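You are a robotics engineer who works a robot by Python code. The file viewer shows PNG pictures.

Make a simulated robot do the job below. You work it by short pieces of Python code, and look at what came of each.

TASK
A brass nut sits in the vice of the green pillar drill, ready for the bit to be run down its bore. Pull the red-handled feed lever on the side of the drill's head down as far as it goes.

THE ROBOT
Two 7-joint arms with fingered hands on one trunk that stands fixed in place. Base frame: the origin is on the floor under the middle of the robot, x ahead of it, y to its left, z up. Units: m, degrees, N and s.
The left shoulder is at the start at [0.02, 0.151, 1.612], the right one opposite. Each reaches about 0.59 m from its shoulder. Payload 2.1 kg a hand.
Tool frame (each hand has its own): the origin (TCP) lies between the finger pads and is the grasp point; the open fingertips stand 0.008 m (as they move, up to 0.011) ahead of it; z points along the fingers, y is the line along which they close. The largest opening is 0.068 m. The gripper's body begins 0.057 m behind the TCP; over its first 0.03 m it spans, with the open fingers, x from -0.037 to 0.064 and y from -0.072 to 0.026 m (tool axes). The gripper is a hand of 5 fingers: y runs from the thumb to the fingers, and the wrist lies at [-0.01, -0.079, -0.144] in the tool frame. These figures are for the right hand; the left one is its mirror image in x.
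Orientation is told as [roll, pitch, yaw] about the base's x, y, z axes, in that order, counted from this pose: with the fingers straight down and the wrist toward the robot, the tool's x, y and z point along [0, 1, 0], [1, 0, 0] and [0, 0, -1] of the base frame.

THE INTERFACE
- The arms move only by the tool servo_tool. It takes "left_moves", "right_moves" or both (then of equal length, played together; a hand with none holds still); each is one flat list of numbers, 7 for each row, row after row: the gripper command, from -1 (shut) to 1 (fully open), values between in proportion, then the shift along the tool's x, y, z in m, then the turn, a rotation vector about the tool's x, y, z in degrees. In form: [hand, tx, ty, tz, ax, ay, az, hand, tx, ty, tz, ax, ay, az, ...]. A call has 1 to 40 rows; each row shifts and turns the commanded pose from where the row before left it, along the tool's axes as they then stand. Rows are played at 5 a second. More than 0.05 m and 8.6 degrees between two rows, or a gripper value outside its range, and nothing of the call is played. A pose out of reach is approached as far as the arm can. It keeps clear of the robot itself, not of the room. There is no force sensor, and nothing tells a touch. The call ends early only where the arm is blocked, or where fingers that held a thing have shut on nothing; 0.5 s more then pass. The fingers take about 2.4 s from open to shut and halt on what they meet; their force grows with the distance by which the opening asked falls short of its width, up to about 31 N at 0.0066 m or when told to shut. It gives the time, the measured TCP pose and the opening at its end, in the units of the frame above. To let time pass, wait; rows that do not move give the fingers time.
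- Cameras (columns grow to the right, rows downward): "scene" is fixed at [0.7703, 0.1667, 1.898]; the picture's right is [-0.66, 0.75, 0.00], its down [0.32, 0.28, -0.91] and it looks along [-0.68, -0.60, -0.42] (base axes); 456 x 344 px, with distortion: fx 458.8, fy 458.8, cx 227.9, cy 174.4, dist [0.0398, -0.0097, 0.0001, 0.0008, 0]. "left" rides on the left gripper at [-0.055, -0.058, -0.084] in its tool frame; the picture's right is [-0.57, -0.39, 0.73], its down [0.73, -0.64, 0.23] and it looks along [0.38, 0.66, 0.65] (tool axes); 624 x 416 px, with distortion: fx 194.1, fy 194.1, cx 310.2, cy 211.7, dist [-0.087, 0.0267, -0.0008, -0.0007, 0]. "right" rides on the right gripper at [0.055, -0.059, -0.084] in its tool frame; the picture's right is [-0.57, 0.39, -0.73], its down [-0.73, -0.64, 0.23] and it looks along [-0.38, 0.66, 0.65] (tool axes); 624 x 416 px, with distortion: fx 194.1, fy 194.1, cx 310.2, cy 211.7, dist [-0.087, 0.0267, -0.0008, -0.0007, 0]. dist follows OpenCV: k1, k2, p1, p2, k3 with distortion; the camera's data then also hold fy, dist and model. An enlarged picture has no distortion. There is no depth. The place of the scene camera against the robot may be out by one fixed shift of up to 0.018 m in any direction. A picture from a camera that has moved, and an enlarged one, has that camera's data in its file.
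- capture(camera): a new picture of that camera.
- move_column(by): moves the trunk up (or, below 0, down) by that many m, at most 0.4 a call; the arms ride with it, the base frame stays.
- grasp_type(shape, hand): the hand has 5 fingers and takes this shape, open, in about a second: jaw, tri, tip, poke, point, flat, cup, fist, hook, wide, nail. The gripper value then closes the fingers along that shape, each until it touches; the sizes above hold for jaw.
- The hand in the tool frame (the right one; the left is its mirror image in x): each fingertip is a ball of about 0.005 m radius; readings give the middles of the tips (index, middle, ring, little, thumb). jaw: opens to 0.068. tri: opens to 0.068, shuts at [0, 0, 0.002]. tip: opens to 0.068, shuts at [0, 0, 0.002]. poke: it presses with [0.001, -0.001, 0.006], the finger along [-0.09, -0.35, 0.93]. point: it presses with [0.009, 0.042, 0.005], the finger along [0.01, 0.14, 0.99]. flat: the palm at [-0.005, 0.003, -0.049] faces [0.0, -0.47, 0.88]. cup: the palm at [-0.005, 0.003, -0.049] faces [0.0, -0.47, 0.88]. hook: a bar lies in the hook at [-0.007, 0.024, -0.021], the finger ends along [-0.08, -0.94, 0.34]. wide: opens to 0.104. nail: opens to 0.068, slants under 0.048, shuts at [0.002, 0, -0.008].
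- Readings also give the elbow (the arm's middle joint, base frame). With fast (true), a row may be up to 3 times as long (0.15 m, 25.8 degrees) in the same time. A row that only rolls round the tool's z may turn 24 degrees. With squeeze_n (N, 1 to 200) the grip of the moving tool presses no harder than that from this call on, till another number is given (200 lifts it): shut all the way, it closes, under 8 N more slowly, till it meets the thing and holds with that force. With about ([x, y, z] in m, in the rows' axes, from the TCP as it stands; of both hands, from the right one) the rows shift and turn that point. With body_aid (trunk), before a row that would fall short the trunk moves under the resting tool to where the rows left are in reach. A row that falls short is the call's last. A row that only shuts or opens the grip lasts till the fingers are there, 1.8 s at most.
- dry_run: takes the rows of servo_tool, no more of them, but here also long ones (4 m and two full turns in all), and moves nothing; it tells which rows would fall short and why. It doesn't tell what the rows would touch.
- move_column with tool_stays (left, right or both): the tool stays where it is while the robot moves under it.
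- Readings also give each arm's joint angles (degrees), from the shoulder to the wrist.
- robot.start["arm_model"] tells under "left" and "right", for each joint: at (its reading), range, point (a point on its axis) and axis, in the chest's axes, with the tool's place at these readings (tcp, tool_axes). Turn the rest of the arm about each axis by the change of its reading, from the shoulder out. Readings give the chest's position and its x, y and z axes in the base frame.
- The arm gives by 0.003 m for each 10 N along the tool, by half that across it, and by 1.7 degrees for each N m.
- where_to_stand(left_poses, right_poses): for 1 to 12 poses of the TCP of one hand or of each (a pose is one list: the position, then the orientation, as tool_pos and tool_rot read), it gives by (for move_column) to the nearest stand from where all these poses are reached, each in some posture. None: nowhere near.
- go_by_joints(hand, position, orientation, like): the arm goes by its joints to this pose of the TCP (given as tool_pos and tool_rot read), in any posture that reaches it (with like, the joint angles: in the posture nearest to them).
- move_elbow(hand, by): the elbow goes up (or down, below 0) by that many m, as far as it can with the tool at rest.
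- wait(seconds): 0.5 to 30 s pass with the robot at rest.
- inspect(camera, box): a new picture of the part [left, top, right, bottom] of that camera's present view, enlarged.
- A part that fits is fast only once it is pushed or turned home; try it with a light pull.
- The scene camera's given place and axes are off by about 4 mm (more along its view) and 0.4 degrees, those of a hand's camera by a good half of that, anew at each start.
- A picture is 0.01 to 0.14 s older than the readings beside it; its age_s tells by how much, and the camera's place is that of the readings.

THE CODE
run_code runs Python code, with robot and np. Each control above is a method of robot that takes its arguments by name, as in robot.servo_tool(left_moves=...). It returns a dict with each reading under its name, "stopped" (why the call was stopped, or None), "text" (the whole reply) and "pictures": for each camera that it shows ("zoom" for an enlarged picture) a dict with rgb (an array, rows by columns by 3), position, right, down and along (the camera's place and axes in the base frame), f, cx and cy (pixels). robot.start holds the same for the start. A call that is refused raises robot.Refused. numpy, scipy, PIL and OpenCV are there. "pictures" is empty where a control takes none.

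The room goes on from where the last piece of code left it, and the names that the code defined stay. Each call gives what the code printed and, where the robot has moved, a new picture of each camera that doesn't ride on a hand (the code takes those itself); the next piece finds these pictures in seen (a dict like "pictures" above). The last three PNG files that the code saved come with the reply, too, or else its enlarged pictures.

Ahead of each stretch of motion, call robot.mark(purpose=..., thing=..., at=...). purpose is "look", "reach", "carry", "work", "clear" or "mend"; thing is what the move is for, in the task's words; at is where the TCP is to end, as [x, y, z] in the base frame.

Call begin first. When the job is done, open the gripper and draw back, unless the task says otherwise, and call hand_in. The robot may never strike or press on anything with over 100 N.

Request:
begin()

```text
The code runs in /workdir/runs/start0.
clock: 0.0
left_tool_pos: [0.2524, -0.0418, 1.6244]
left_tool_rot: [0.1, 0.0, 0.1]
left_gripper_width: 0.0677
left_shape: jaw
left_fingertips: [[-0.0036, 0.0379, 0.0014], [0.0065, 0.0391, 0.0029], [0.0182, 0.0394, -0.0003], [0.0284, 0.0374, -0.0122], [-0.0001, -0.0394, 0.0012]]
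left_joint angles: [135.3, 13.1, -88.6, 111.0, 98.6, -90.1, 98.1]
left_elbow: [0.1732, 0.1754, 1.7669]
right_tool_pos: [0.2747, -0.2876, 1.6758]
right_tool_rot: [0.0, 0.1, 0.1]
right_gripper_width: 0.0677
right_shape: jaw
right_fingertips: [[0.0038, 0.0382, 0.0027], [-0.0067, 0.0387, 0.0029], [-0.0174, 0.0392, -0.0003], [-0.028, 0.0368, -0.012], [-0.0005, -0.0385, 0.0007]]
right_joint angles: [10.2, 115.2, 25.3, 100.8, 111.4, -82.3, 20.6]
right_elbow: [0.0238, -0.344, 1.7186]
trunk travel left (down, up): [-0.851, 0.053]
chest position: [0.0039, -0.0034, 1.6128]
chest axes: [[1.0, 0.0, -0.0028], [0.0, 1.0, 0.0019], [0.0028, -0.0019, 1.0]]
at 0 s; pictures: scene
```

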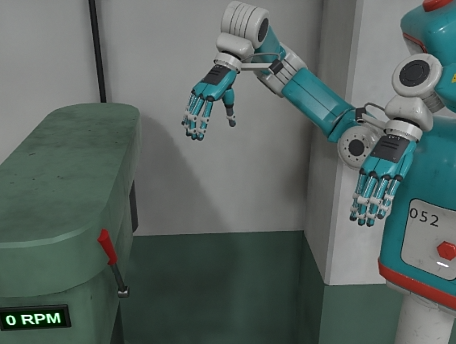

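```python
from PIL import Image
import json
print({k:v for k,v in robot.start.items() if k not in('pictures',)})
def save(p,name,s=1):
    im=Image.fromarray(np.asarray(p['rgb']).astype('uint8'))
    if s!=1: im=im.resize((im.width*s,im.height*s),Image.LANCZOS)
    im.save(name)
def meta(p): return {k:v for k,v in p.items() if k!='rgb'}
L0=robot.capture(camera='left')['pictures']['left']; R0=robot.capture(camera='right')['pictures']['right']
Z0=robot.inspect(camera='scene',box=[60,210,180,310])['pictures']['zoom']
save(L0,'l.png',2);save(R0,'r.png',2);save(Z0,'z.png')
print(meta(L0),meta(R0),meta(Z0),Z0['rgb'].shape)
```

```text
{'stopped': None, 'text': 'clock: 0.0\nleft_tool_pos: [0.2524, -0.0418, 1.6244]\nleft_tool_rot: [0.1, 0.0, 0.1]\nleft_gripper_width: 0.0677\nleft_shape: jaw\nleft_fingertips: [[-0.0036, 0.0379, 0.0014], [0.0065, 0.0391, 0.0029], [0.0182, 0.0394, -0.0003], [0.0284, 0.0374, -0.0122], [-0.0001, -0.0394, 0.0012]]\nleft_joint angles: [135.3, 13.1, -88.6, 111.0, 98.6, -90.1, 98.1]\nleft_elbow: [0.1732, 0.1754, 1.7669]\nright_tool_pos: [0.2747, -0.2876, 1.6758]\nright_tool_rot: [0.0, 0.1, 0.1]\nright_gripper_width: 0.0677\nright_shape: jaw\nright_fingertips: [[0.0038, 0.0382, 0.0027], [-0.0067, 0.0387, 0.0029], [-0.0174, 0.0392, -0.0003], [-0.028, 0.0368, -0.012], [-0.0005, -0.0385, 0.0007]]\nright_joint angles: [10.2, 115.2, 25.3, 100.8, 111.4, -82.3, 20.6]\nright_elbow: [0.0238, -0.344, 1.7186]\ntrunk travel left (down, up): [-0.851, 0.053]\nchest position: [0.0039, -0.0034, 1.6128]\nchest axes: [[1.0, 0.0, -0.0028], [0.0, 1.0, 0.0019], [0.0028, -0.0019, 1.0]]', 'clock': 0.0, 'left_tool_pos': [0.2524, -0.0418, 1.6244], 'left_tool_rot': [0.1, 0.0, 0.1], 'left_gripper_width': 0.0677, 'left_shape': 'jaw', 'left_fingertips': [[-0.0036, 0.0379, 0.0014], [0.0065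, 0.0391, 0.0029], [0.0182, 0.0394, -0.0003], [0.0284, 0.0374, -0.0122], [-0.0001, -0.0394, 0.0012]], 'left_joint angles': [135.3, 13.1, -88.6, 111.0, 98.6, -90.1, 98.1], 'left_elbow': [0.1732, 0.1754, 1.7669], 'right_tool_pos': [0.2747, -0.2876, 1.6758], 'right_tool_rot': [0.0, 0.1, 0.1], 'right_gripper_width': 0.0677, 'right_shape': 'jaw', 'right_fingertips': [[0.0038, 0.0382, 0.0027], [-0.0067, 0.0387, 0.0029], [-0.0174, 0.0392, -0.0003], [-0.028, 0.0368, -0.012], [-0.0005, -0.0385, 0.0007]], 'right_joint angles': [10.2, 115.2, 25.3, 100.8, 111.4, -82.3, 20.6], 'right_elbow': [0.0238, -0.344, 1.7186], 'trunk travel left (down, up)': [-0.851, 0.053], 'chest position': [0.0039, -0.0034, 1.6128], 'chest axes': [[1.0, 0.0, -0.0028], [0.0, 1.0, 0.0019], [0.0028, -0.0019, 1.0]], 'arm_model': {'left': {'at': [135.27, 13.06, -88.65, 111.01, 98.56, -90.1, 98.08], 'range': [[-66.0, 170.0], [-23.0, 147.0], [-147.0, 147.0], [2.0, 144.0], [-164.0, 164.0], [-115.0, 115.0], [-172.0, 172.0]], 'point': [[0.0158, 0.0948, 0.0001], [0.0158, 0.154, 0.0], [0.0607, 0.1688, 0.0454], [0.1688, 0.1789, 0.1559], [0.179, 0.1115, 0.1687], [0.1635, -0.0242, 0.1576], [0.1968, -0.0243, 0.1138]], 'axis': [[0.0, -1.0, 0.0019], [-0.7122, 0.0014, 0.7019], [-0.6838, -0.2273, -0.6934], [0.7158, -0.0243, -0.6979], [0.1128, 0.9903, 0.0812], [-0.788, 0.1389, -0.5998], [-0.6054, 0.002, 0.7959]], 'slides': [False, False, False, False, False, False, False], 'tcp': [0.2434, -0.0345, 0.0142], 'tool_axes': [[-0.0001, 1.0, -0.0026], [1.0, 0.0001, 0.0045], [0.0045, -0.0026, -1.0]]}, 'right': {'at': [10.17, 115.24, 25.34, 100.8, 111.44, -82.28, 20.56], 'range': [[-66.0, 170.0], [-23.0, 147.0], [-147.0, 147.0], [2.0, 144.0], [-164.0, 164.0], [-115.0, 115.0], [-172.0, 172.0]], 'point': [[0.0158, -0.0886, 0.0004], [0.0158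, -0.1477, 0.0005], [0.0108, -0.207, 0.0281], [0.02, -0.3405, 0.1063], [0.0748, -0.3395, 0.1487], [0.1872, -0.2916, 0.2109], [0.2205, -0.2916, 0.1671]], 'axis': [[0.0, -1.0, 0.0019], [-0.9838, -0.0003, -0.179], [-0.0764, -0.9037, 0.4213], [-0.5675, 0.3868, 0.7269], [0.8196, 0.3497, 0.4538], [0.2806, -0.9356, 0.2142], [0.6051, -0.0008, -0.7961]], 'slides': [False, False, False, False, False, False, False], 'tcp': [0.267, -0.2819, 0.0673], 'tool_axes': [[-0.0011, 1.0, -0.0018], [1.0, 0.0011, 0.0041], [0.0041, -0.0018, -1.0]]}}}
{'position': array([ 0.1931, -0.0956,  1.7094]), 'right': array([-0.388 , -0.5661, -0.7273]), 'down': array([-0.6416,  0.7324, -0.2277]), 'along': array([ 0.6616,  0.3783, -0.6474]), 'f': 194.1, 'cx': 310.2, 'cy': 211.7, 'fy': 194.1, 'dist': array([-0.087 ,  0.0267, -0.0008, -0.0007,  0.    ]), 'model': 'radial', 'age_s': 0.037} {'position': array([ 0.2188, -0.2334,  1.7611]), 'right': array([ 0.3888, -0.5663,  0.7267]), 'down': array([-0.6386, -0.7342, -0.2306]), 'along': array([ 0.6641, -0.3744, -0.6472]), 'f': 194.1, 'cx': 310.2, 'cy': 211.7, 'fy': 194.1, 'dist': array([-0.087 ,  0.0267, -0.0008, -0.0007,  0.    ]), 'model': 'radial', 'age_s': 0.018} {'position': array([0.7703, 0.1667, 1.898 ]), 'right': array([-0.6631,  0.7485,  0.    ]), 'down': array([ 0.3165,  0.2804, -0.9062]), 'along': array([-0.6783, -0.6009, -0.4229]), 'f': 1597.3, 'cx': 602.0, 'cy': -123.6, 'age_s': 0.021} (347, 456, 3)
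at 0 s; pictures: l.png, r.png, z.png
```

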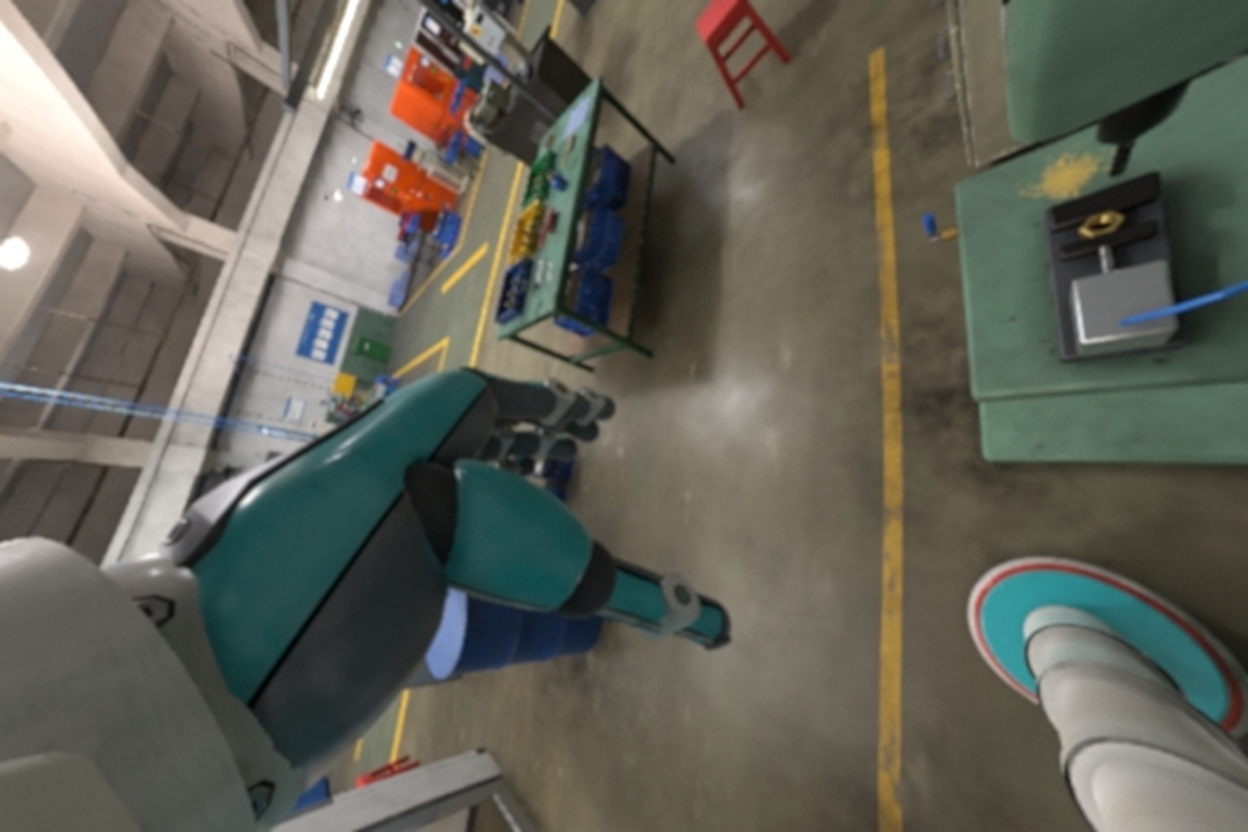

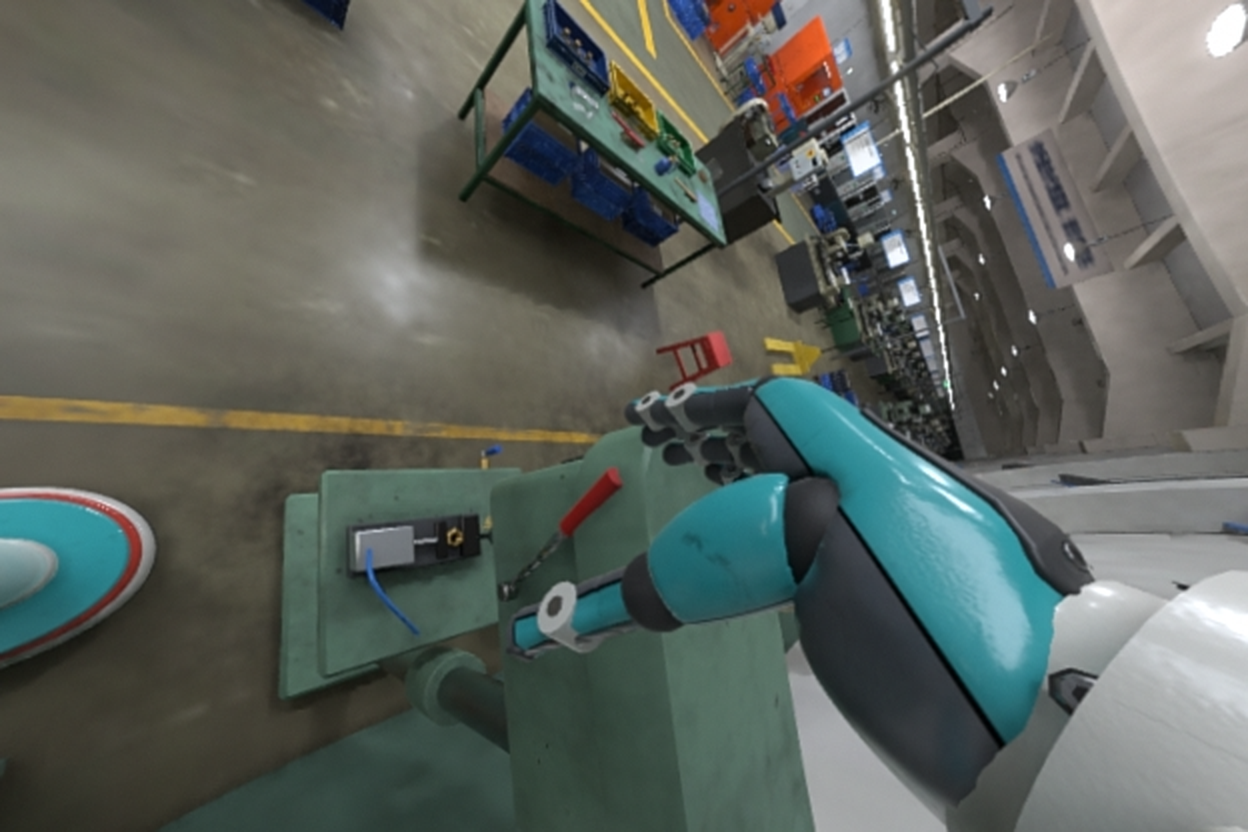

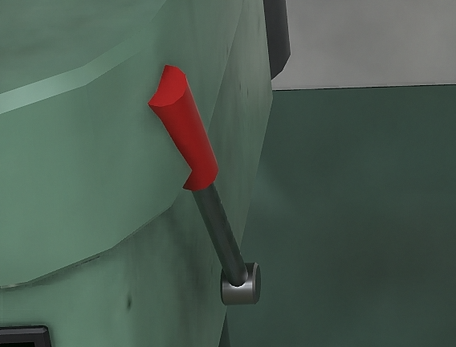

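```python
Z1=robot.inspect(camera='right',box=[230,220,330,310])['pictures']['zoom']
Z2=robot.inspect(camera='scene',box=[70,220,170,305])['pictures']['zoom']
Z3=robot.inspect(camera='scene',box=[0,80,230,344])['pictures']['zoom']
save(Z1,'z1.png',2);save(Z2,'z2.png',3);save(Z3,'z3.png',3)
for z in(Z1,Z2,Z3):print(meta(z),z['rgb'].shape)
```

```text
{'position': array([ 0.2188, -0.2334,  1.7611]), 'right': array([ 0.3888, -0.5663,  0.7267]), 'down': array([-0.6386, -0.7342, -0.2306]), 'along': array([ 0.6641, -0.3744, -0.6472]), 'f': 858.1, 'cx': 450.4, 'cy': -36.8, 'age_s': 0.018} (414, 624, 3)
{'position': array([0.7703, 0.1667, 1.898 ]), 'right': array([-0.6631,  0.7485,  0.    ]), 'down': array([ 0.3165,  0.2804, -0.9062]), 'along': array([-0.6783, -0.6009, -0.4229]), 'f': 1879.4, 'cx': 668.2, 'cy': -186.2, 'age_s': 0.021} (347, 456, 3)
{'position': array([0.7703, 0.1667, 1.898 ]), 'right': array([-0.6631,  0.7485,  0.    ]), 'down': array([ 0.3165,  0.2804, -0.9062]), 'along': array([-0.6783, -0.6009, -0.4229]), 'f': 605.2, 'cx': 301.1, 'cy': 124.2, 'age_s': 0.021} (347, 456, 3)
at 0 s; pictures: z1.png, z2.png, z3.png
```

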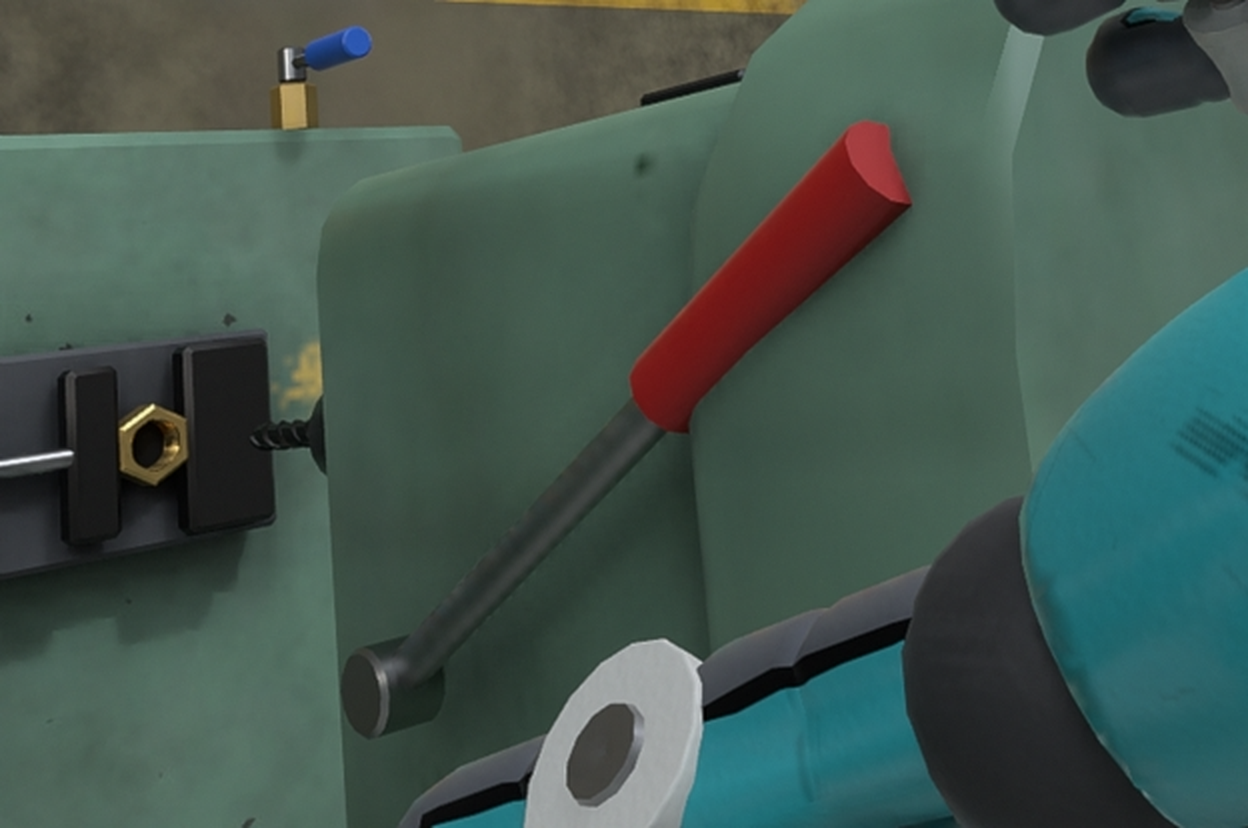

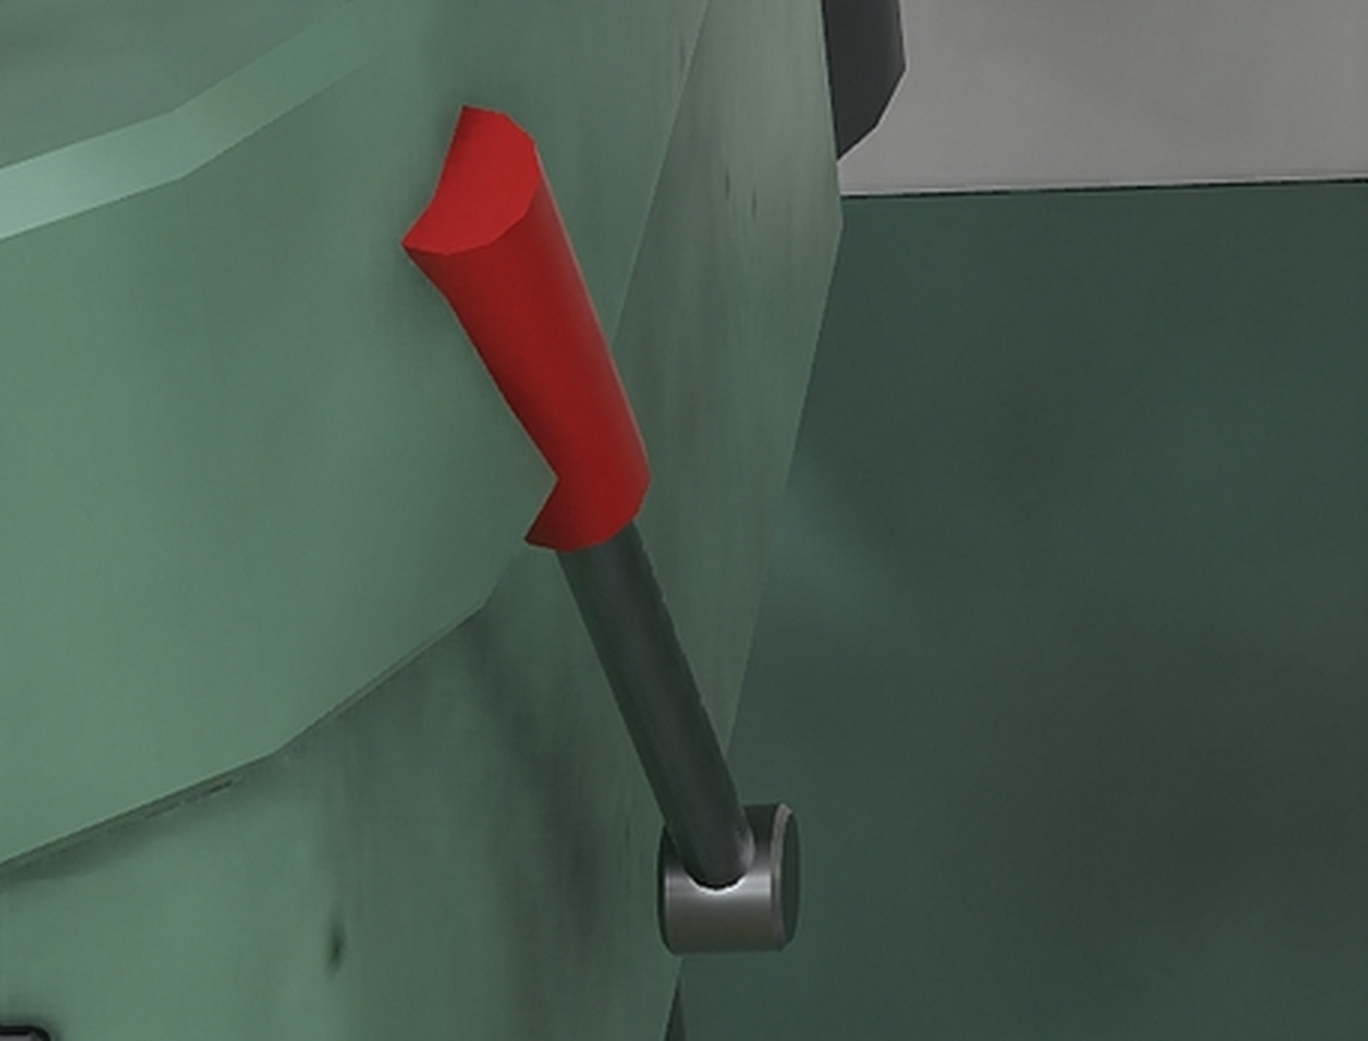

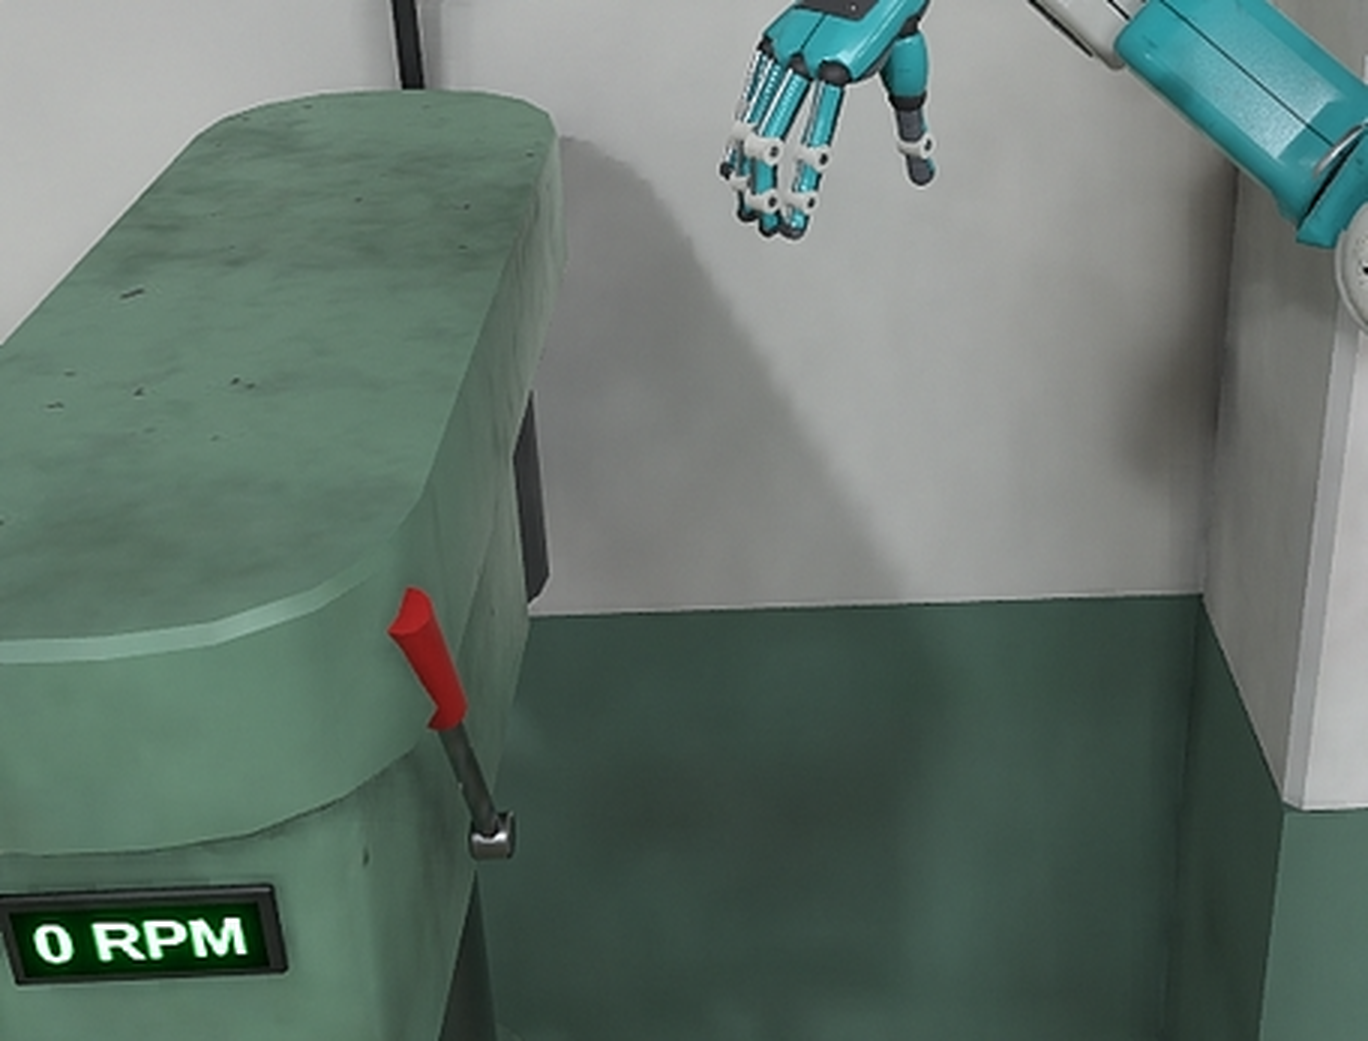

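```python
import cv2
np.set_printoptions(precision=4,suppress=True)
def ray(p,u,v,s=1):
    u=(u+0.5)/s-0.5;v=(v+0.5)/s-0.5
    x=(u-p['cx'])/p['f'];y=(v-p['cy'])/p.get('fy',p['f'])
    if 'dist' in p:
        K=np.array([[p['f'],0,p['cx']],[0,p['fy'],p['cy']],[0,0,1]])
        x,y=cv2.undistortPoints(np.array([[[u,v]]],float),K,np.array(p['dist']))[0,0]
    d=np.array(p['along'])+x*np.array(p['right'])+y*np.array(p['down'])
    return np.array(p['position']),d/np.linalg.norm(d)
def tri(*rs):
    A=np.zeros((3,3));b=np.zeros(3)
    for o,d in rs:
        M=np.eye(3)-np.outer(d,d);A+=M;b+=M@o
    X=np.linalg.solve(A,b)
    return X,[round(float(np.linalg.norm(np.cross(X-o,d))),4) for o,d in rs]
def proj(p,X,s=1):
    v=np.array(X)-p['position'];x=v@p['right']/(v@p['along']);y=v@p['down']/(v@p['along'])
    if 'dist' in p:
        k1,k2,p1,p2,k3=p['dist'];r=x*x+y*y;k=1+k1*r+k2*r*r
        x,y=x*k+2*p1*x*y+p2*(r+2*x*x),y*k+p1*(r+2*y*y)+2*p2*x*y
    return (np.array([p['f']*x+p['cx'],p['f']*y+p['cy']])+.5)*s-.5
pts={'hubface':((364,692),(789,878)),'c1':((888,125),(403,243)),'c2':((911,204),(465,105)),'junction':((412,668),(716,858)),'hbot':((661,402),(588,498))}
for k,(a,b) in pts.items(): print(k,tri(ray(Z1,*a,2),ray(Z2,*b,3)))
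# scene camera check against right hand tips
from scipy.spatial.transform import Rotation as Rot
B=np.array([[0,1,0],[1,0,0],[0,0,-1.]]).T
def RM(rot): return Rot.from_euler('xyz',rot,degrees=True).as_matrix()@B
def EU(R): return Rot.from_matrix(R@B.T).as_euler('xyz',degrees=True)
s=robot.start
for t in s['right_fingertips']:
    X=np.array(s['right_tool_pos'])+RM(s['right_tool_rot'])@t
    print(X,proj(Z3,X,3),proj(R0,X,2))
```

```text
hubface (array([ 0.3431, -0.4866,  1.2836]), [0.0029, 0.0029])
c1 (array([ 0.4443, -0.4059,  1.4954]), [0.0047, 0.0047])
c2 (array([ 0.4271, -0.415 ,  1.5047]), [0.0046, 0.0046])
junction (array([ 0.3537, -0.4911,  1.2919]), [0.0029, 0.0029])
hbot (array([ 0.4005, -0.4412,  1.4143]), [0.0045, 0.0045])
[ 0.3129 -0.2837  1.673 ] [813.4219 193.1119] [623.9514 415.9802]
[ 0.3134 -0.2942  1.6728] [792.3952 187.7957] [640.17 436.41]
[ 0.3139 -0.3049  1.676 ] [771.0759 173.9174] [662.7829 454.3157]
[ 0.3116 -0.3155  1.6877] [754.8907 137.0859] [701.674  473.5093]
[ 0.2362 -0.2882  1.6752] [938.3653 138.1282] [514.8931 633.7743]
at 0 s; pictures: none, as the robot has not moved
```

```python
Z4=robot.inspect(camera='scene',box=[170,90,250,150])['pictures']['zoom']
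Z5=robot.inspect(camera='scene',box=[335,175,415,235])['pictures']['zoom']
save(Z4,'z4.png',3);save(Z5,'z5.png',3)
for h,z in (('right',Z4),('left',Z5)):
  for t in s[h+'_fingertips']:
    X=np.array(s[h+'_tool_pos'])+RM(s[h+'_tool_rot'])@t
    print(X,proj(z,X,3))
Z6=robot.inspect(camera='right',box=[130,190,430,416])['pictures']['zoom']
save(Z6,'z6.png',2)
```

```text
[ 0.3129 -0.2837  1.673 ] [597.9962 669.7721]
[ 0.3134 -0.2942  1.6728] [507.1351 646.7993]
[ 0.3139 -0.3049  1.676 ] [415.0097 586.8283]
[ 0.3116 -0.3155  1.6877] [345.0701 427.6716]
[ 0.2362 -0.2882  1.6752] [1137.9034  432.1753]
[ 0.2903 -0.0453  1.623 ] [379.8529 521.3156]
[ 0.2915 -0.0352  1.6215] [500.1639 591.3564]
[ 0.2918 -0.0235  1.6247] [659.1807 607.0431]
[ 0.2898 -0.0134  1.6366] [834.7419 492.8997]
[ 0.213  -0.042   1.6232] [888.2972 174.5693]
at 0 s; pictures: z4.png, z5.png, z6.png
```

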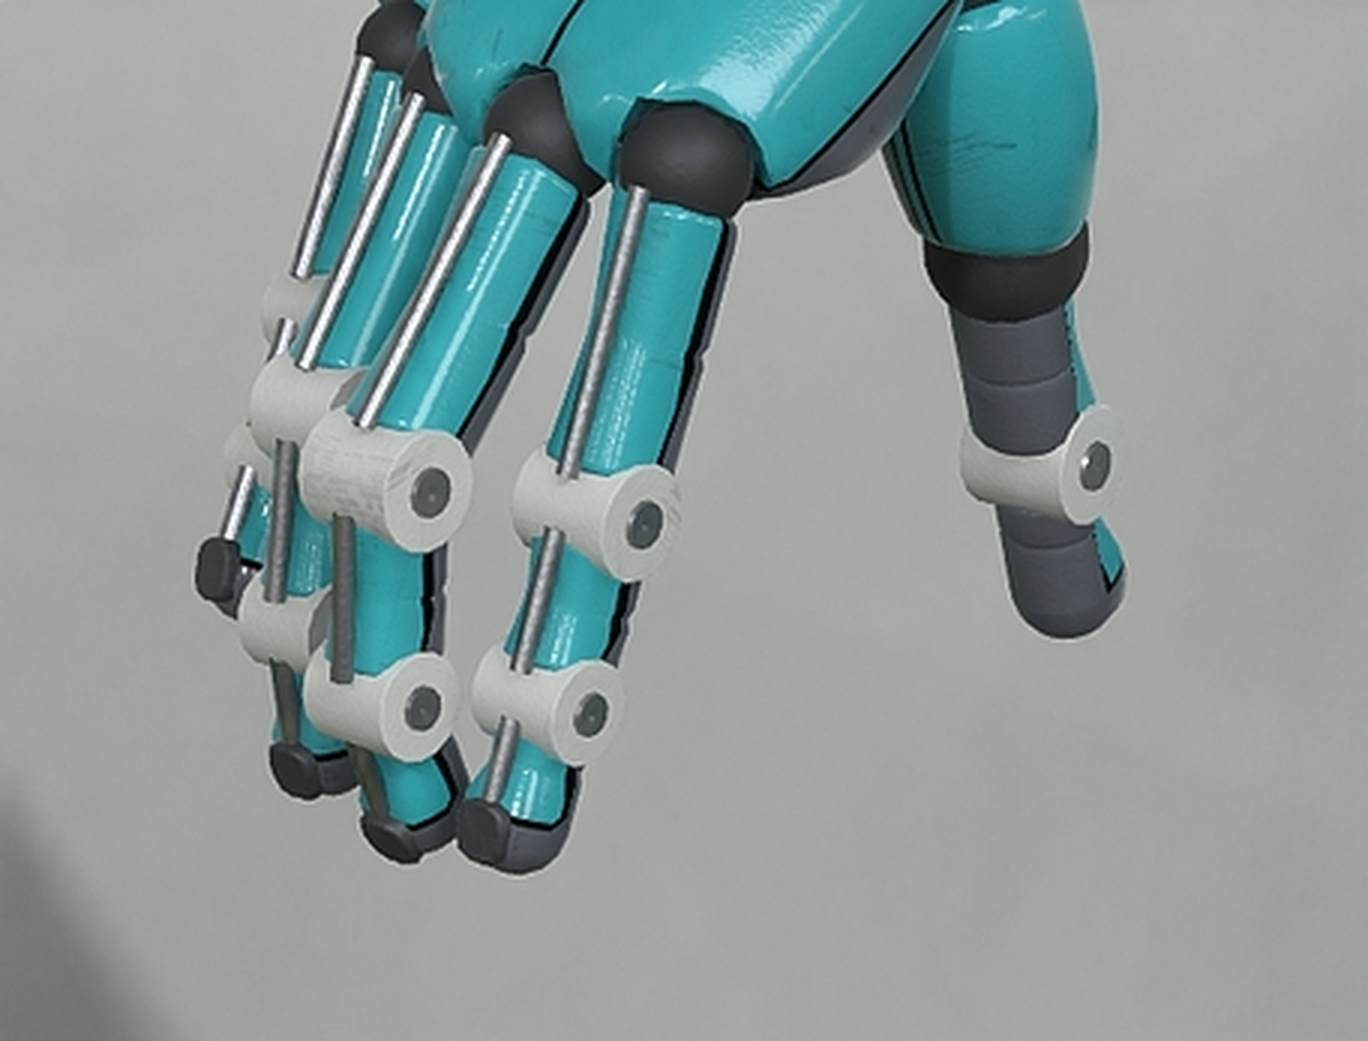

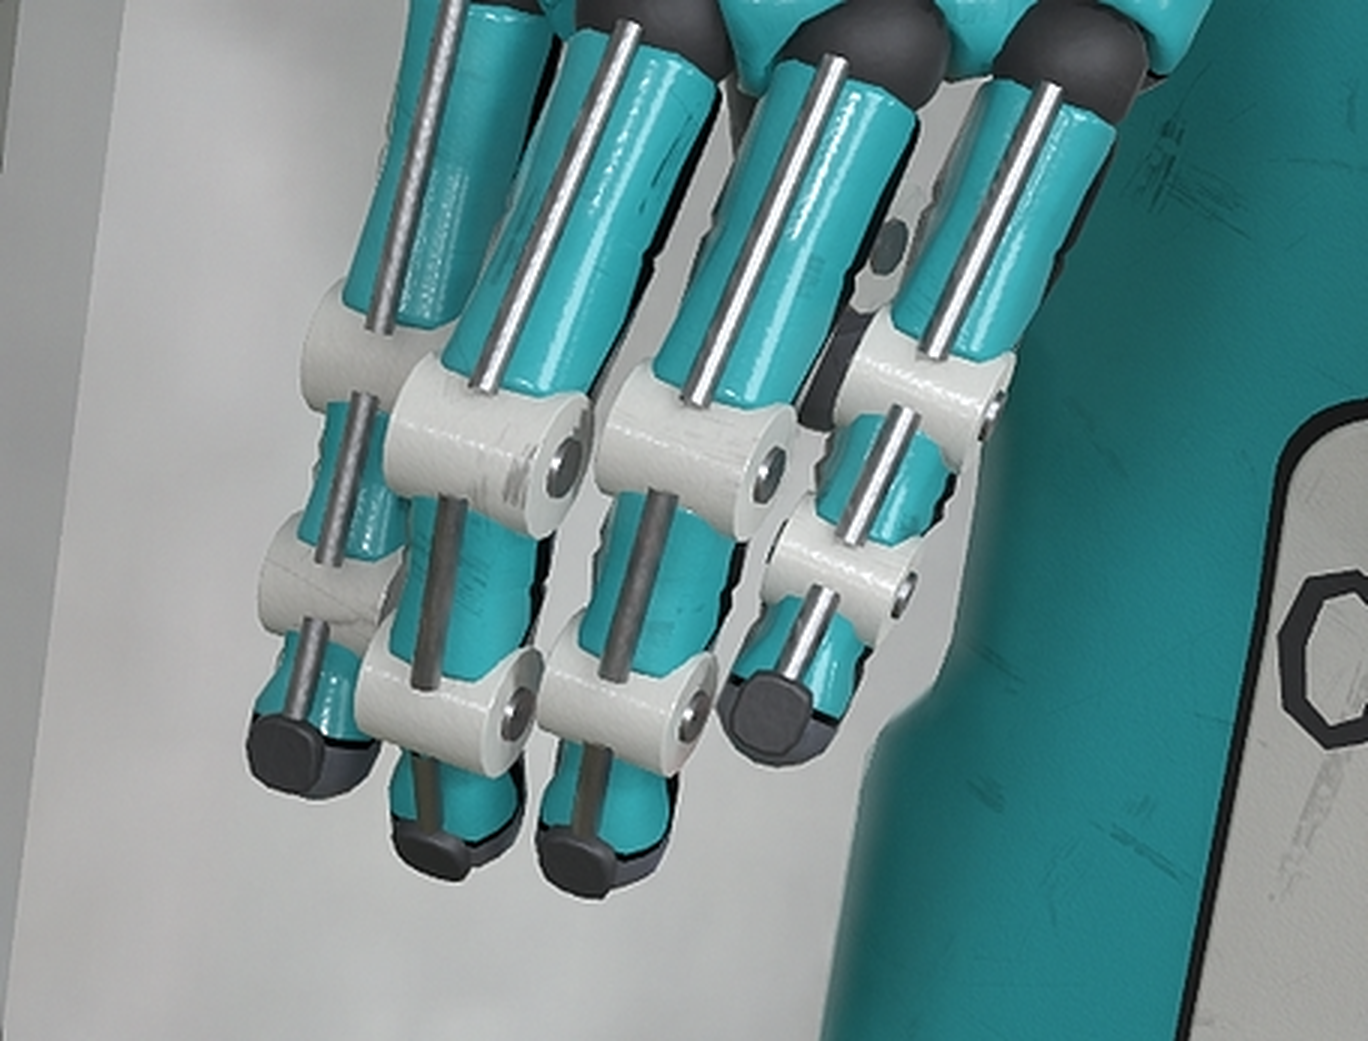

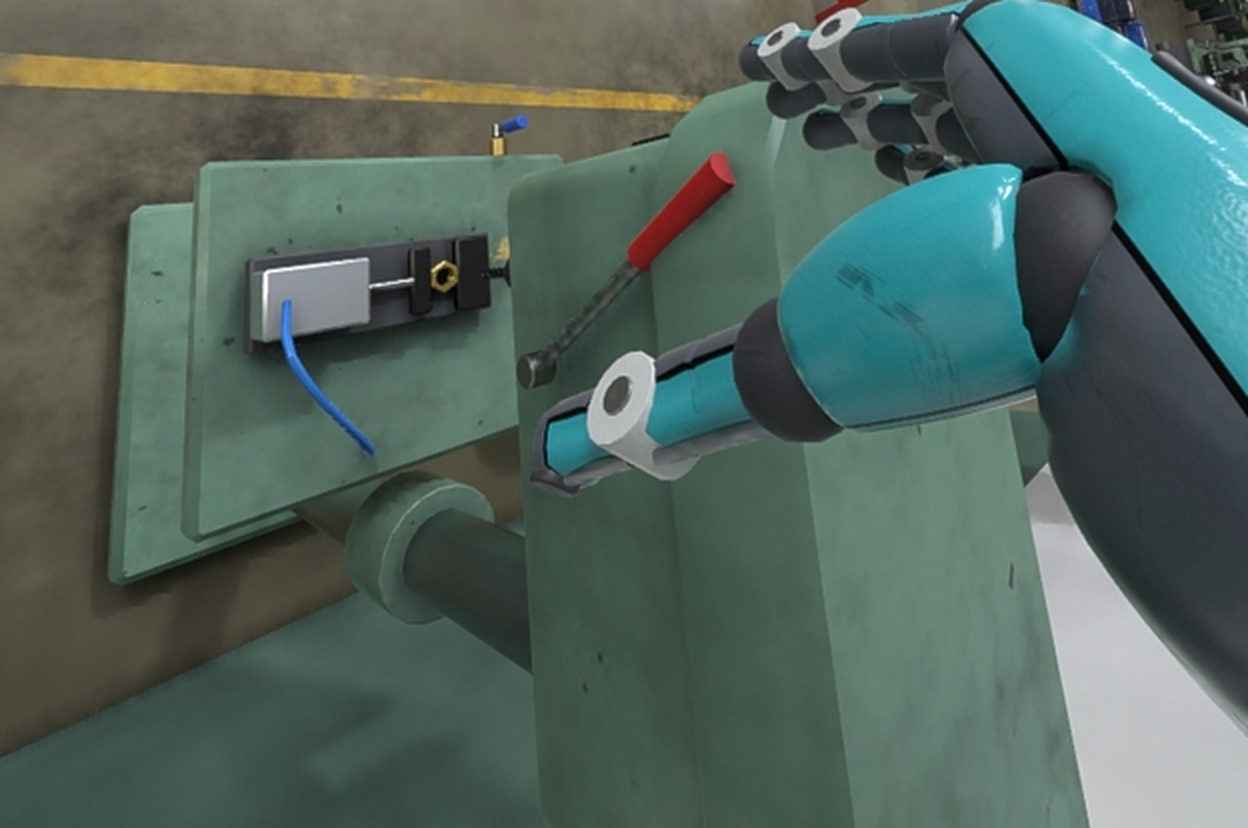

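```python
from scipy.optimize import least_squares
obs=[]
for h,z,uv in (('right',Z4,[(520,820),(412,806),(315,745),None,(1067,585)]),('left',Z5,[(315,735),(455,812),(604,832),(787,700),None])):
  for t,o in zip(s[h+'_fingertips'],uv):
    if o: obs.append((z,np.array(s[h+'_tool_pos'])+RM(s[h+'_tool_rot'])@t,np.array(o)))
def adj(p,x):
    q=dict(p);q['position']=p['position']+x[:3];R=Rot.from_rotvec(x[3:6]).as_matrix()
    for k in('right','down','along'):q[k]=R@p[k]
    return q
def res(x):
    r=[]
    for z,X,o in obs: r+=list((proj(adj(z,x),X,3)-o)/12)
    r+=list(x[:3]/0.012)+list(x[3:6]/np.radians(0.3))+list(x[6:9]/0.002)+list(x[9:]/np.radians(0.25))
    for k in('hubface','c1','c2'):
        a,b=pts[k];o1,d1=ray(adj(Z1,x[6:]),*a,2);o2,d2=ray(adj(Z2,x),*b,3);n=np.cross(d1,d2);n/=np.linalg.norm(n)
        r.append((o1-o2)@n/0.001)
    return r
f=least_squares(res,np.zeros(12));xs=f.x[:6];xr=f.x[6:];print(f.x,f.fun)
P={}
for k,(a,b) in pts.items():
    P[k],e=tri(ray(adj(Z1,xr),*a,2),ray(adj(Z2,xs),*b,3));print(k,P[k],e)
def onz(r,z): o,d=r;return o+d*(z-o[2])/d[2]
# headings of horizontal edges
def head(p,a,b,s_):
    A=onz(ray(p,*a,s_),1.0);Bq=onz(ray(p,*b,s_),1.0);d=Bq-A;return np.degrees(np.arctan2(d[1],d[0]))
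z3=adj(Z3,xs);z6=adj(Z6,xr)
print('cover top near edge',head(z3,(540,165),(420,497),3),'far edge',head(z3,(195,140),(0,345),3))
print('right cam cover top',head(z6,(853,826),(805,446),2),'head bottom',head(z6,(541,826),(510,210),2),'far',head(z6,(1088,826),(1024,490),2))
print('table',head(z6,(183,530),(198,170),2),head(z6,(205,163),(560,155),2))
print('display',head(z3,(0,897),(272,885),3))
d=P['hbot']-P['junction'];print(np.degrees(np.arctan2(d[1],d[0])),np.degrees(np.arctan2(d[2],np.hypot(*d[:2]))),np.linalg.norm(d))
```

```text
[-0.0151 -0.0051  0.008  -0.0019  0.0009 -0.0015 -0.0005  0.0014 -0.0018
  0.0021  0.0023  0.0015] [-0.8058  0.9627  0.5675  0.0877  0.9012  0.0278 -0.3223 -0.4888  0.7454
 -0.1852 -0.7538 -0.4876  0.2576 -0.5767 -0.1857  1.0278 -1.2551 -0.4224
  0.6632 -0.3582  0.1652 -0.2904 -0.2719  0.7173 -0.9216  0.4855  0.5226
  0.3544  0.2866 -0.6412 -0.2326]
hubface [ 0.3365 -0.4728  1.3076] [0.0001, 0.0001]
c1 [ 0.433  -0.3975  1.5093] [0.0003, 0.0003]
c2 [ 0.4164 -0.4059  1.5187] [0.0001, 0.0001]
junction [ 0.3467 -0.4773  1.3154] [0.0003, 0.0003]
hbot [ 0.3911 -0.4303  1.4322] [0.0006, 0.0006]
cover top near edge 45.30888203083418 far edge 45.15575223878651
right cam cover top 44.084376580290446 head bottom 44.735923476646065 far 44.14770833248391
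table 45.027917279235275 -44.86355545159347
display 135.2025986085591
46.54640688236316 61.03438292855415 0.13351527462791246
at 0 s; pictures: none, as the robot has not moved
```

```python
F=np.array([1,1,0])/2**.5;N=np.array([-1,1,0])/2**.5;U=np.array([0,0,1.]);D=np.array([F,N,U])
z1=adj(Z1,xr);z2=adj(Z2,xs)
H=P['hubface']-N*((P['hubface']-P['junction'])@N)
def dl(X): return D@(X-H)
print(H)
for k in P: print(k,dl(P[k]))
X,e=tri(ray(z1,643,163,2),ray(z2,336,950,3));print('spot',dl(X),e)
X,e=tri(ray(z1,692,412,2),ray(z2,557,480,3));print('cover/handle (not same)',dl(X),e)
X,e=tri(ray(z1,742,72,2),ray(z3,274,886,3));print('disp top',dl(X),e)
X,e=tri(ray(z1,642,97,2),ray(z3,287,970,3));print('disp bot',dl(X),e)
def onn(r,n0): o,d=r;return dl(o+d*((H+N*n0-o)@N)/(d@N))
# cylinders by silhouette
def cyl(edges,x0):
    def rs(x):
        th=np.radians(x[0]);a=np.cos(th)*F+np.sin(th)*U;p=H+N*x[1]+(-np.sin(th)*F+np.cos(th)*U)*x[2];out=[]
        for o,d in edges:
            n=np.cross(d,a);n/=np.linalg.norm(n);out.append(abs((o-p)@n)-x[3])
        return np.array(out)*1000
    f=least_squares(rs,x0);return f.x,f.fun
print('rod',cyl([ray(z1,*q,2) for q in[(631,401),(666,433),(402,648),(432,677)]]+[ray(z2,*q,3) for q in[(556,553),(634,524),(680,850),(748,825)]],[61,0,0,.007]))
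print('handle',cyl([ray(z1,*q,2) for q in[(632,374),(846,133)]]+[ray(z2,*q,3) for q in[(535,142),(650,475)]]+[ray(z2,526,540,3)],[61,0,0,.012]))
for q in[(420,497),(540,165),(195,140),(0,345),(385,535),(340,575),(215,622),(100,635),(0,638)]:
    print(q,[dl(onz(ray(z3,*q,3),z)) for z in(1.54,1.55,1.56)])
for q in[(853,826),(805,446),(1088,826),(1024,490),(775,180)]:
    print(q,[dl(onz(ray(z6,*q,2),z)) for z in(1.54,1.55,1.56)])
print('cover bottom')
for q in[(557,480),(484,604),(274,752),(0,862),(707,0),(618,335)]:
    print(q,[dl(onz(ray(z2,*q,3),z)) for z in(1.43,1.44,1.45)])
for q in[(708,650),(693,430),(694,250)]:
    print(q,[dl(onz(ray(z1,*q,2),z)) for z in(1.43,1.44,1.45)])
print('head bottom')
for q in[(843,215),(728,750),(666,1035)]:
    print(q,[dl(onz(ray(z2,*q,3),z)) for z in(1.2,1.22,1.24)])
for q in[(345,820),(318,270)]:
    print(q,[dl(onz(ray(z1,*q,2),z)) for z in(1.2,1.22,1.24)])
Z7=robot.inspect(camera='left',box=[450,0,624,130])['pictures']['zoom'];save(Z7,'z7.png',2)
```

```text
[ 0.3438 -0.4801  1.3076]
hubface [0.     0.0103 0.    ]
c1 [ 0.1215 -0.0046  0.2017]
c2 [0.1038 0.0012 0.211 ]
junction [ 0.004  -0.      0.0077]
hbot [0.0687 0.0017 0.1246]
spot [ 0.1279 -0.0249  0.094 ] [0.0001, 0.0001]
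cover/handle (not same) [ 0.0657 -0.0038  0.1268] [0.0019, 0.0019]
disp top [ 0.1511 -0.0564  0.1014] [0.0003, 0.0003]
disp bot [ 0.1515 -0.057   0.0572] [0.0002, 0.0002]
rod (array([61.1456,  0.0007,  0.0003,  0.0056]), array([-0.0667, -0.0356, -0.0042, -0.033 ,  0.1654,  0.1026, -0.097 ,
       -0.0315]))
handle (array([60.8545,  0.0016,  0.0014,  0.0098]), array([-0.2826,  0.2809,  0.5864, -0.5857,  0.001 ]))
(420, 497) [array([0.0674, 0.0019, 0.2324]), array([0.0859, 0.0063, 0.2424]), array([0.1044, 0.0107, 0.2524])]
(540, 165) [array([-0.3711, -0.0004,  0.2324]), array([-0.3406,  0.004 ,  0.2424]), array([-0.3101,  0.0085,  0.2524])]
(195, 140) [array([-0.4386, -0.235 ,  0.2324]), array([-0.4063, -0.2241,  0.2424]), array([-0.3739, -0.2132,  0.2524])]
(0, 345) [array([-0.104 , -0.2341,  0.2324]), array([-0.0808, -0.2232,  0.2424]), array([-0.0576, -0.2124,  0.2524])]
(385, 535) [array([ 0.0986, -0.0064,  0.2324]), array([ 0.1162, -0.0018,  0.2424]), array([0.1339, 0.0028, 0.2524])]
(340, 575) [array([ 0.1287, -0.0177,  0.2324]), array([ 0.1455, -0.0128,  0.2424]), array([ 0.1624, -0.0079,  0.2524])]
(215, 622) [array([ 0.1596, -0.0566,  0.2324]), array([ 0.1756, -0.0506,  0.2424]), array([ 0.1916, -0.0446,  0.2524])]
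(100, 635) [array([ 0.1659, -0.0961,  0.2324]), array([ 0.1817, -0.089 ,  0.2424]), array([ 0.1975, -0.0819,  0.2524])]
(0, 638) [array([ 0.1656, -0.1318,  0.2324]), array([ 0.1814, -0.1238,  0.2424]), array([ 0.1972, -0.1157,  0.2524])]
(853, 826) [array([-0.1722,  0.0009,  0.2324]), array([-0.1604,  0.0129,  0.2424]), array([-0.1486,  0.025 ,  0.2524])]
(805, 446) [array([-0.0233, -0.0014,  0.2324]), array([-0.0183,  0.0107,  0.2424]), array([-0.0132,  0.0228,  0.2524])]
(1088, 826) [array([-0.3196, -0.2319,  0.2324]), array([-0.301 , -0.2093,  0.2424]), array([-0.2825, -0.1866,  0.2524])]
(1024, 490) [array([-0.125 , -0.2348,  0.2324]), array([-0.1153, -0.212 ,  0.2424]), array([-0.1057, -0.1893,  0.2524])]
(775, 180) [array([ 0.103 , -0.0064,  0.2324]), array([0.1022, 0.0059, 0.2424]), array([0.1015, 0.0183, 0.2524])]
cover bottom
(557, 480) [array([ 0.0615, -0.0036,  0.1224]), array([ 0.0759, -0.0001,  0.1324]), array([0.0903, 0.0034, 0.1424])]
(484, 604) [array([ 0.0906, -0.0087,  0.1224]), array([ 0.1043, -0.0051,  0.1324]), array([ 0.1181, -0.0015,  0.1424])]
(274, 752) [array([ 0.1218, -0.0308,  0.1224]), array([ 0.1349, -0.0267,  0.1324]), array([ 0.1479, -0.0226,  0.1424])]
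(0, 862) [array([ 0.1425, -0.0614,  0.1224]), array([ 0.1552, -0.0567,  0.1324]), array([ 0.1678, -0.052 ,  0.1424])]
(707, 0) [array([-0.0735, -0.0018,  0.1224]), array([-0.0563,  0.0016,  0.1324]), array([-0.0391,  0.0051,  0.1424])]
(618, 335) [array([ 0.0248, -0.0007,  0.1224]), array([0.0399, 0.0027, 0.1324]), array([0.055 , 0.0061, 0.1424])]
(708, 650) [array([ 0.0115, -0.0078,  0.1224]), array([0.0138, 0.0004, 0.1324]), array([0.0161, 0.0087, 0.1424])]
(693, 430) [array([ 0.0607, -0.0097,  0.1224]), array([ 0.0615, -0.0013,  0.1324]), array([0.0623, 0.007 , 0.1424])]
(694, 250) [array([ 0.1028, -0.0154,  0.1224]), array([ 0.1023, -0.007 ,  0.1324]), array([0.1018, 0.0015, 0.1424])]
head bottom
(843, 215) [array([-0.3692, -0.0361, -0.1076]), array([-0.3377, -0.0304, -0.0876]), array([-0.3061, -0.0248, -0.0676])]
(728, 750) [array([-0.1742, -0.0346, -0.1076]), array([-0.1482, -0.029 , -0.0876]), array([-0.1222, -0.0234, -0.0676])]
(666, 1035) [array([-0.0906, -0.0341, -0.1076]), array([-0.0669, -0.0285, -0.0876]), array([-0.0433, -0.0229, -0.0676])]
(345, 820) [array([-0.0575, -0.0408, -0.1076]), array([-0.0523, -0.0299, -0.0876]), array([-0.0471, -0.019 , -0.0676])]
(318, 270) [array([ 0.1188, -0.0417, -0.1076]), array([ 0.1177, -0.0308, -0.0876]), array([ 0.1165, -0.0198, -0.0676])]
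at 0 s; pictures: z7.png
```

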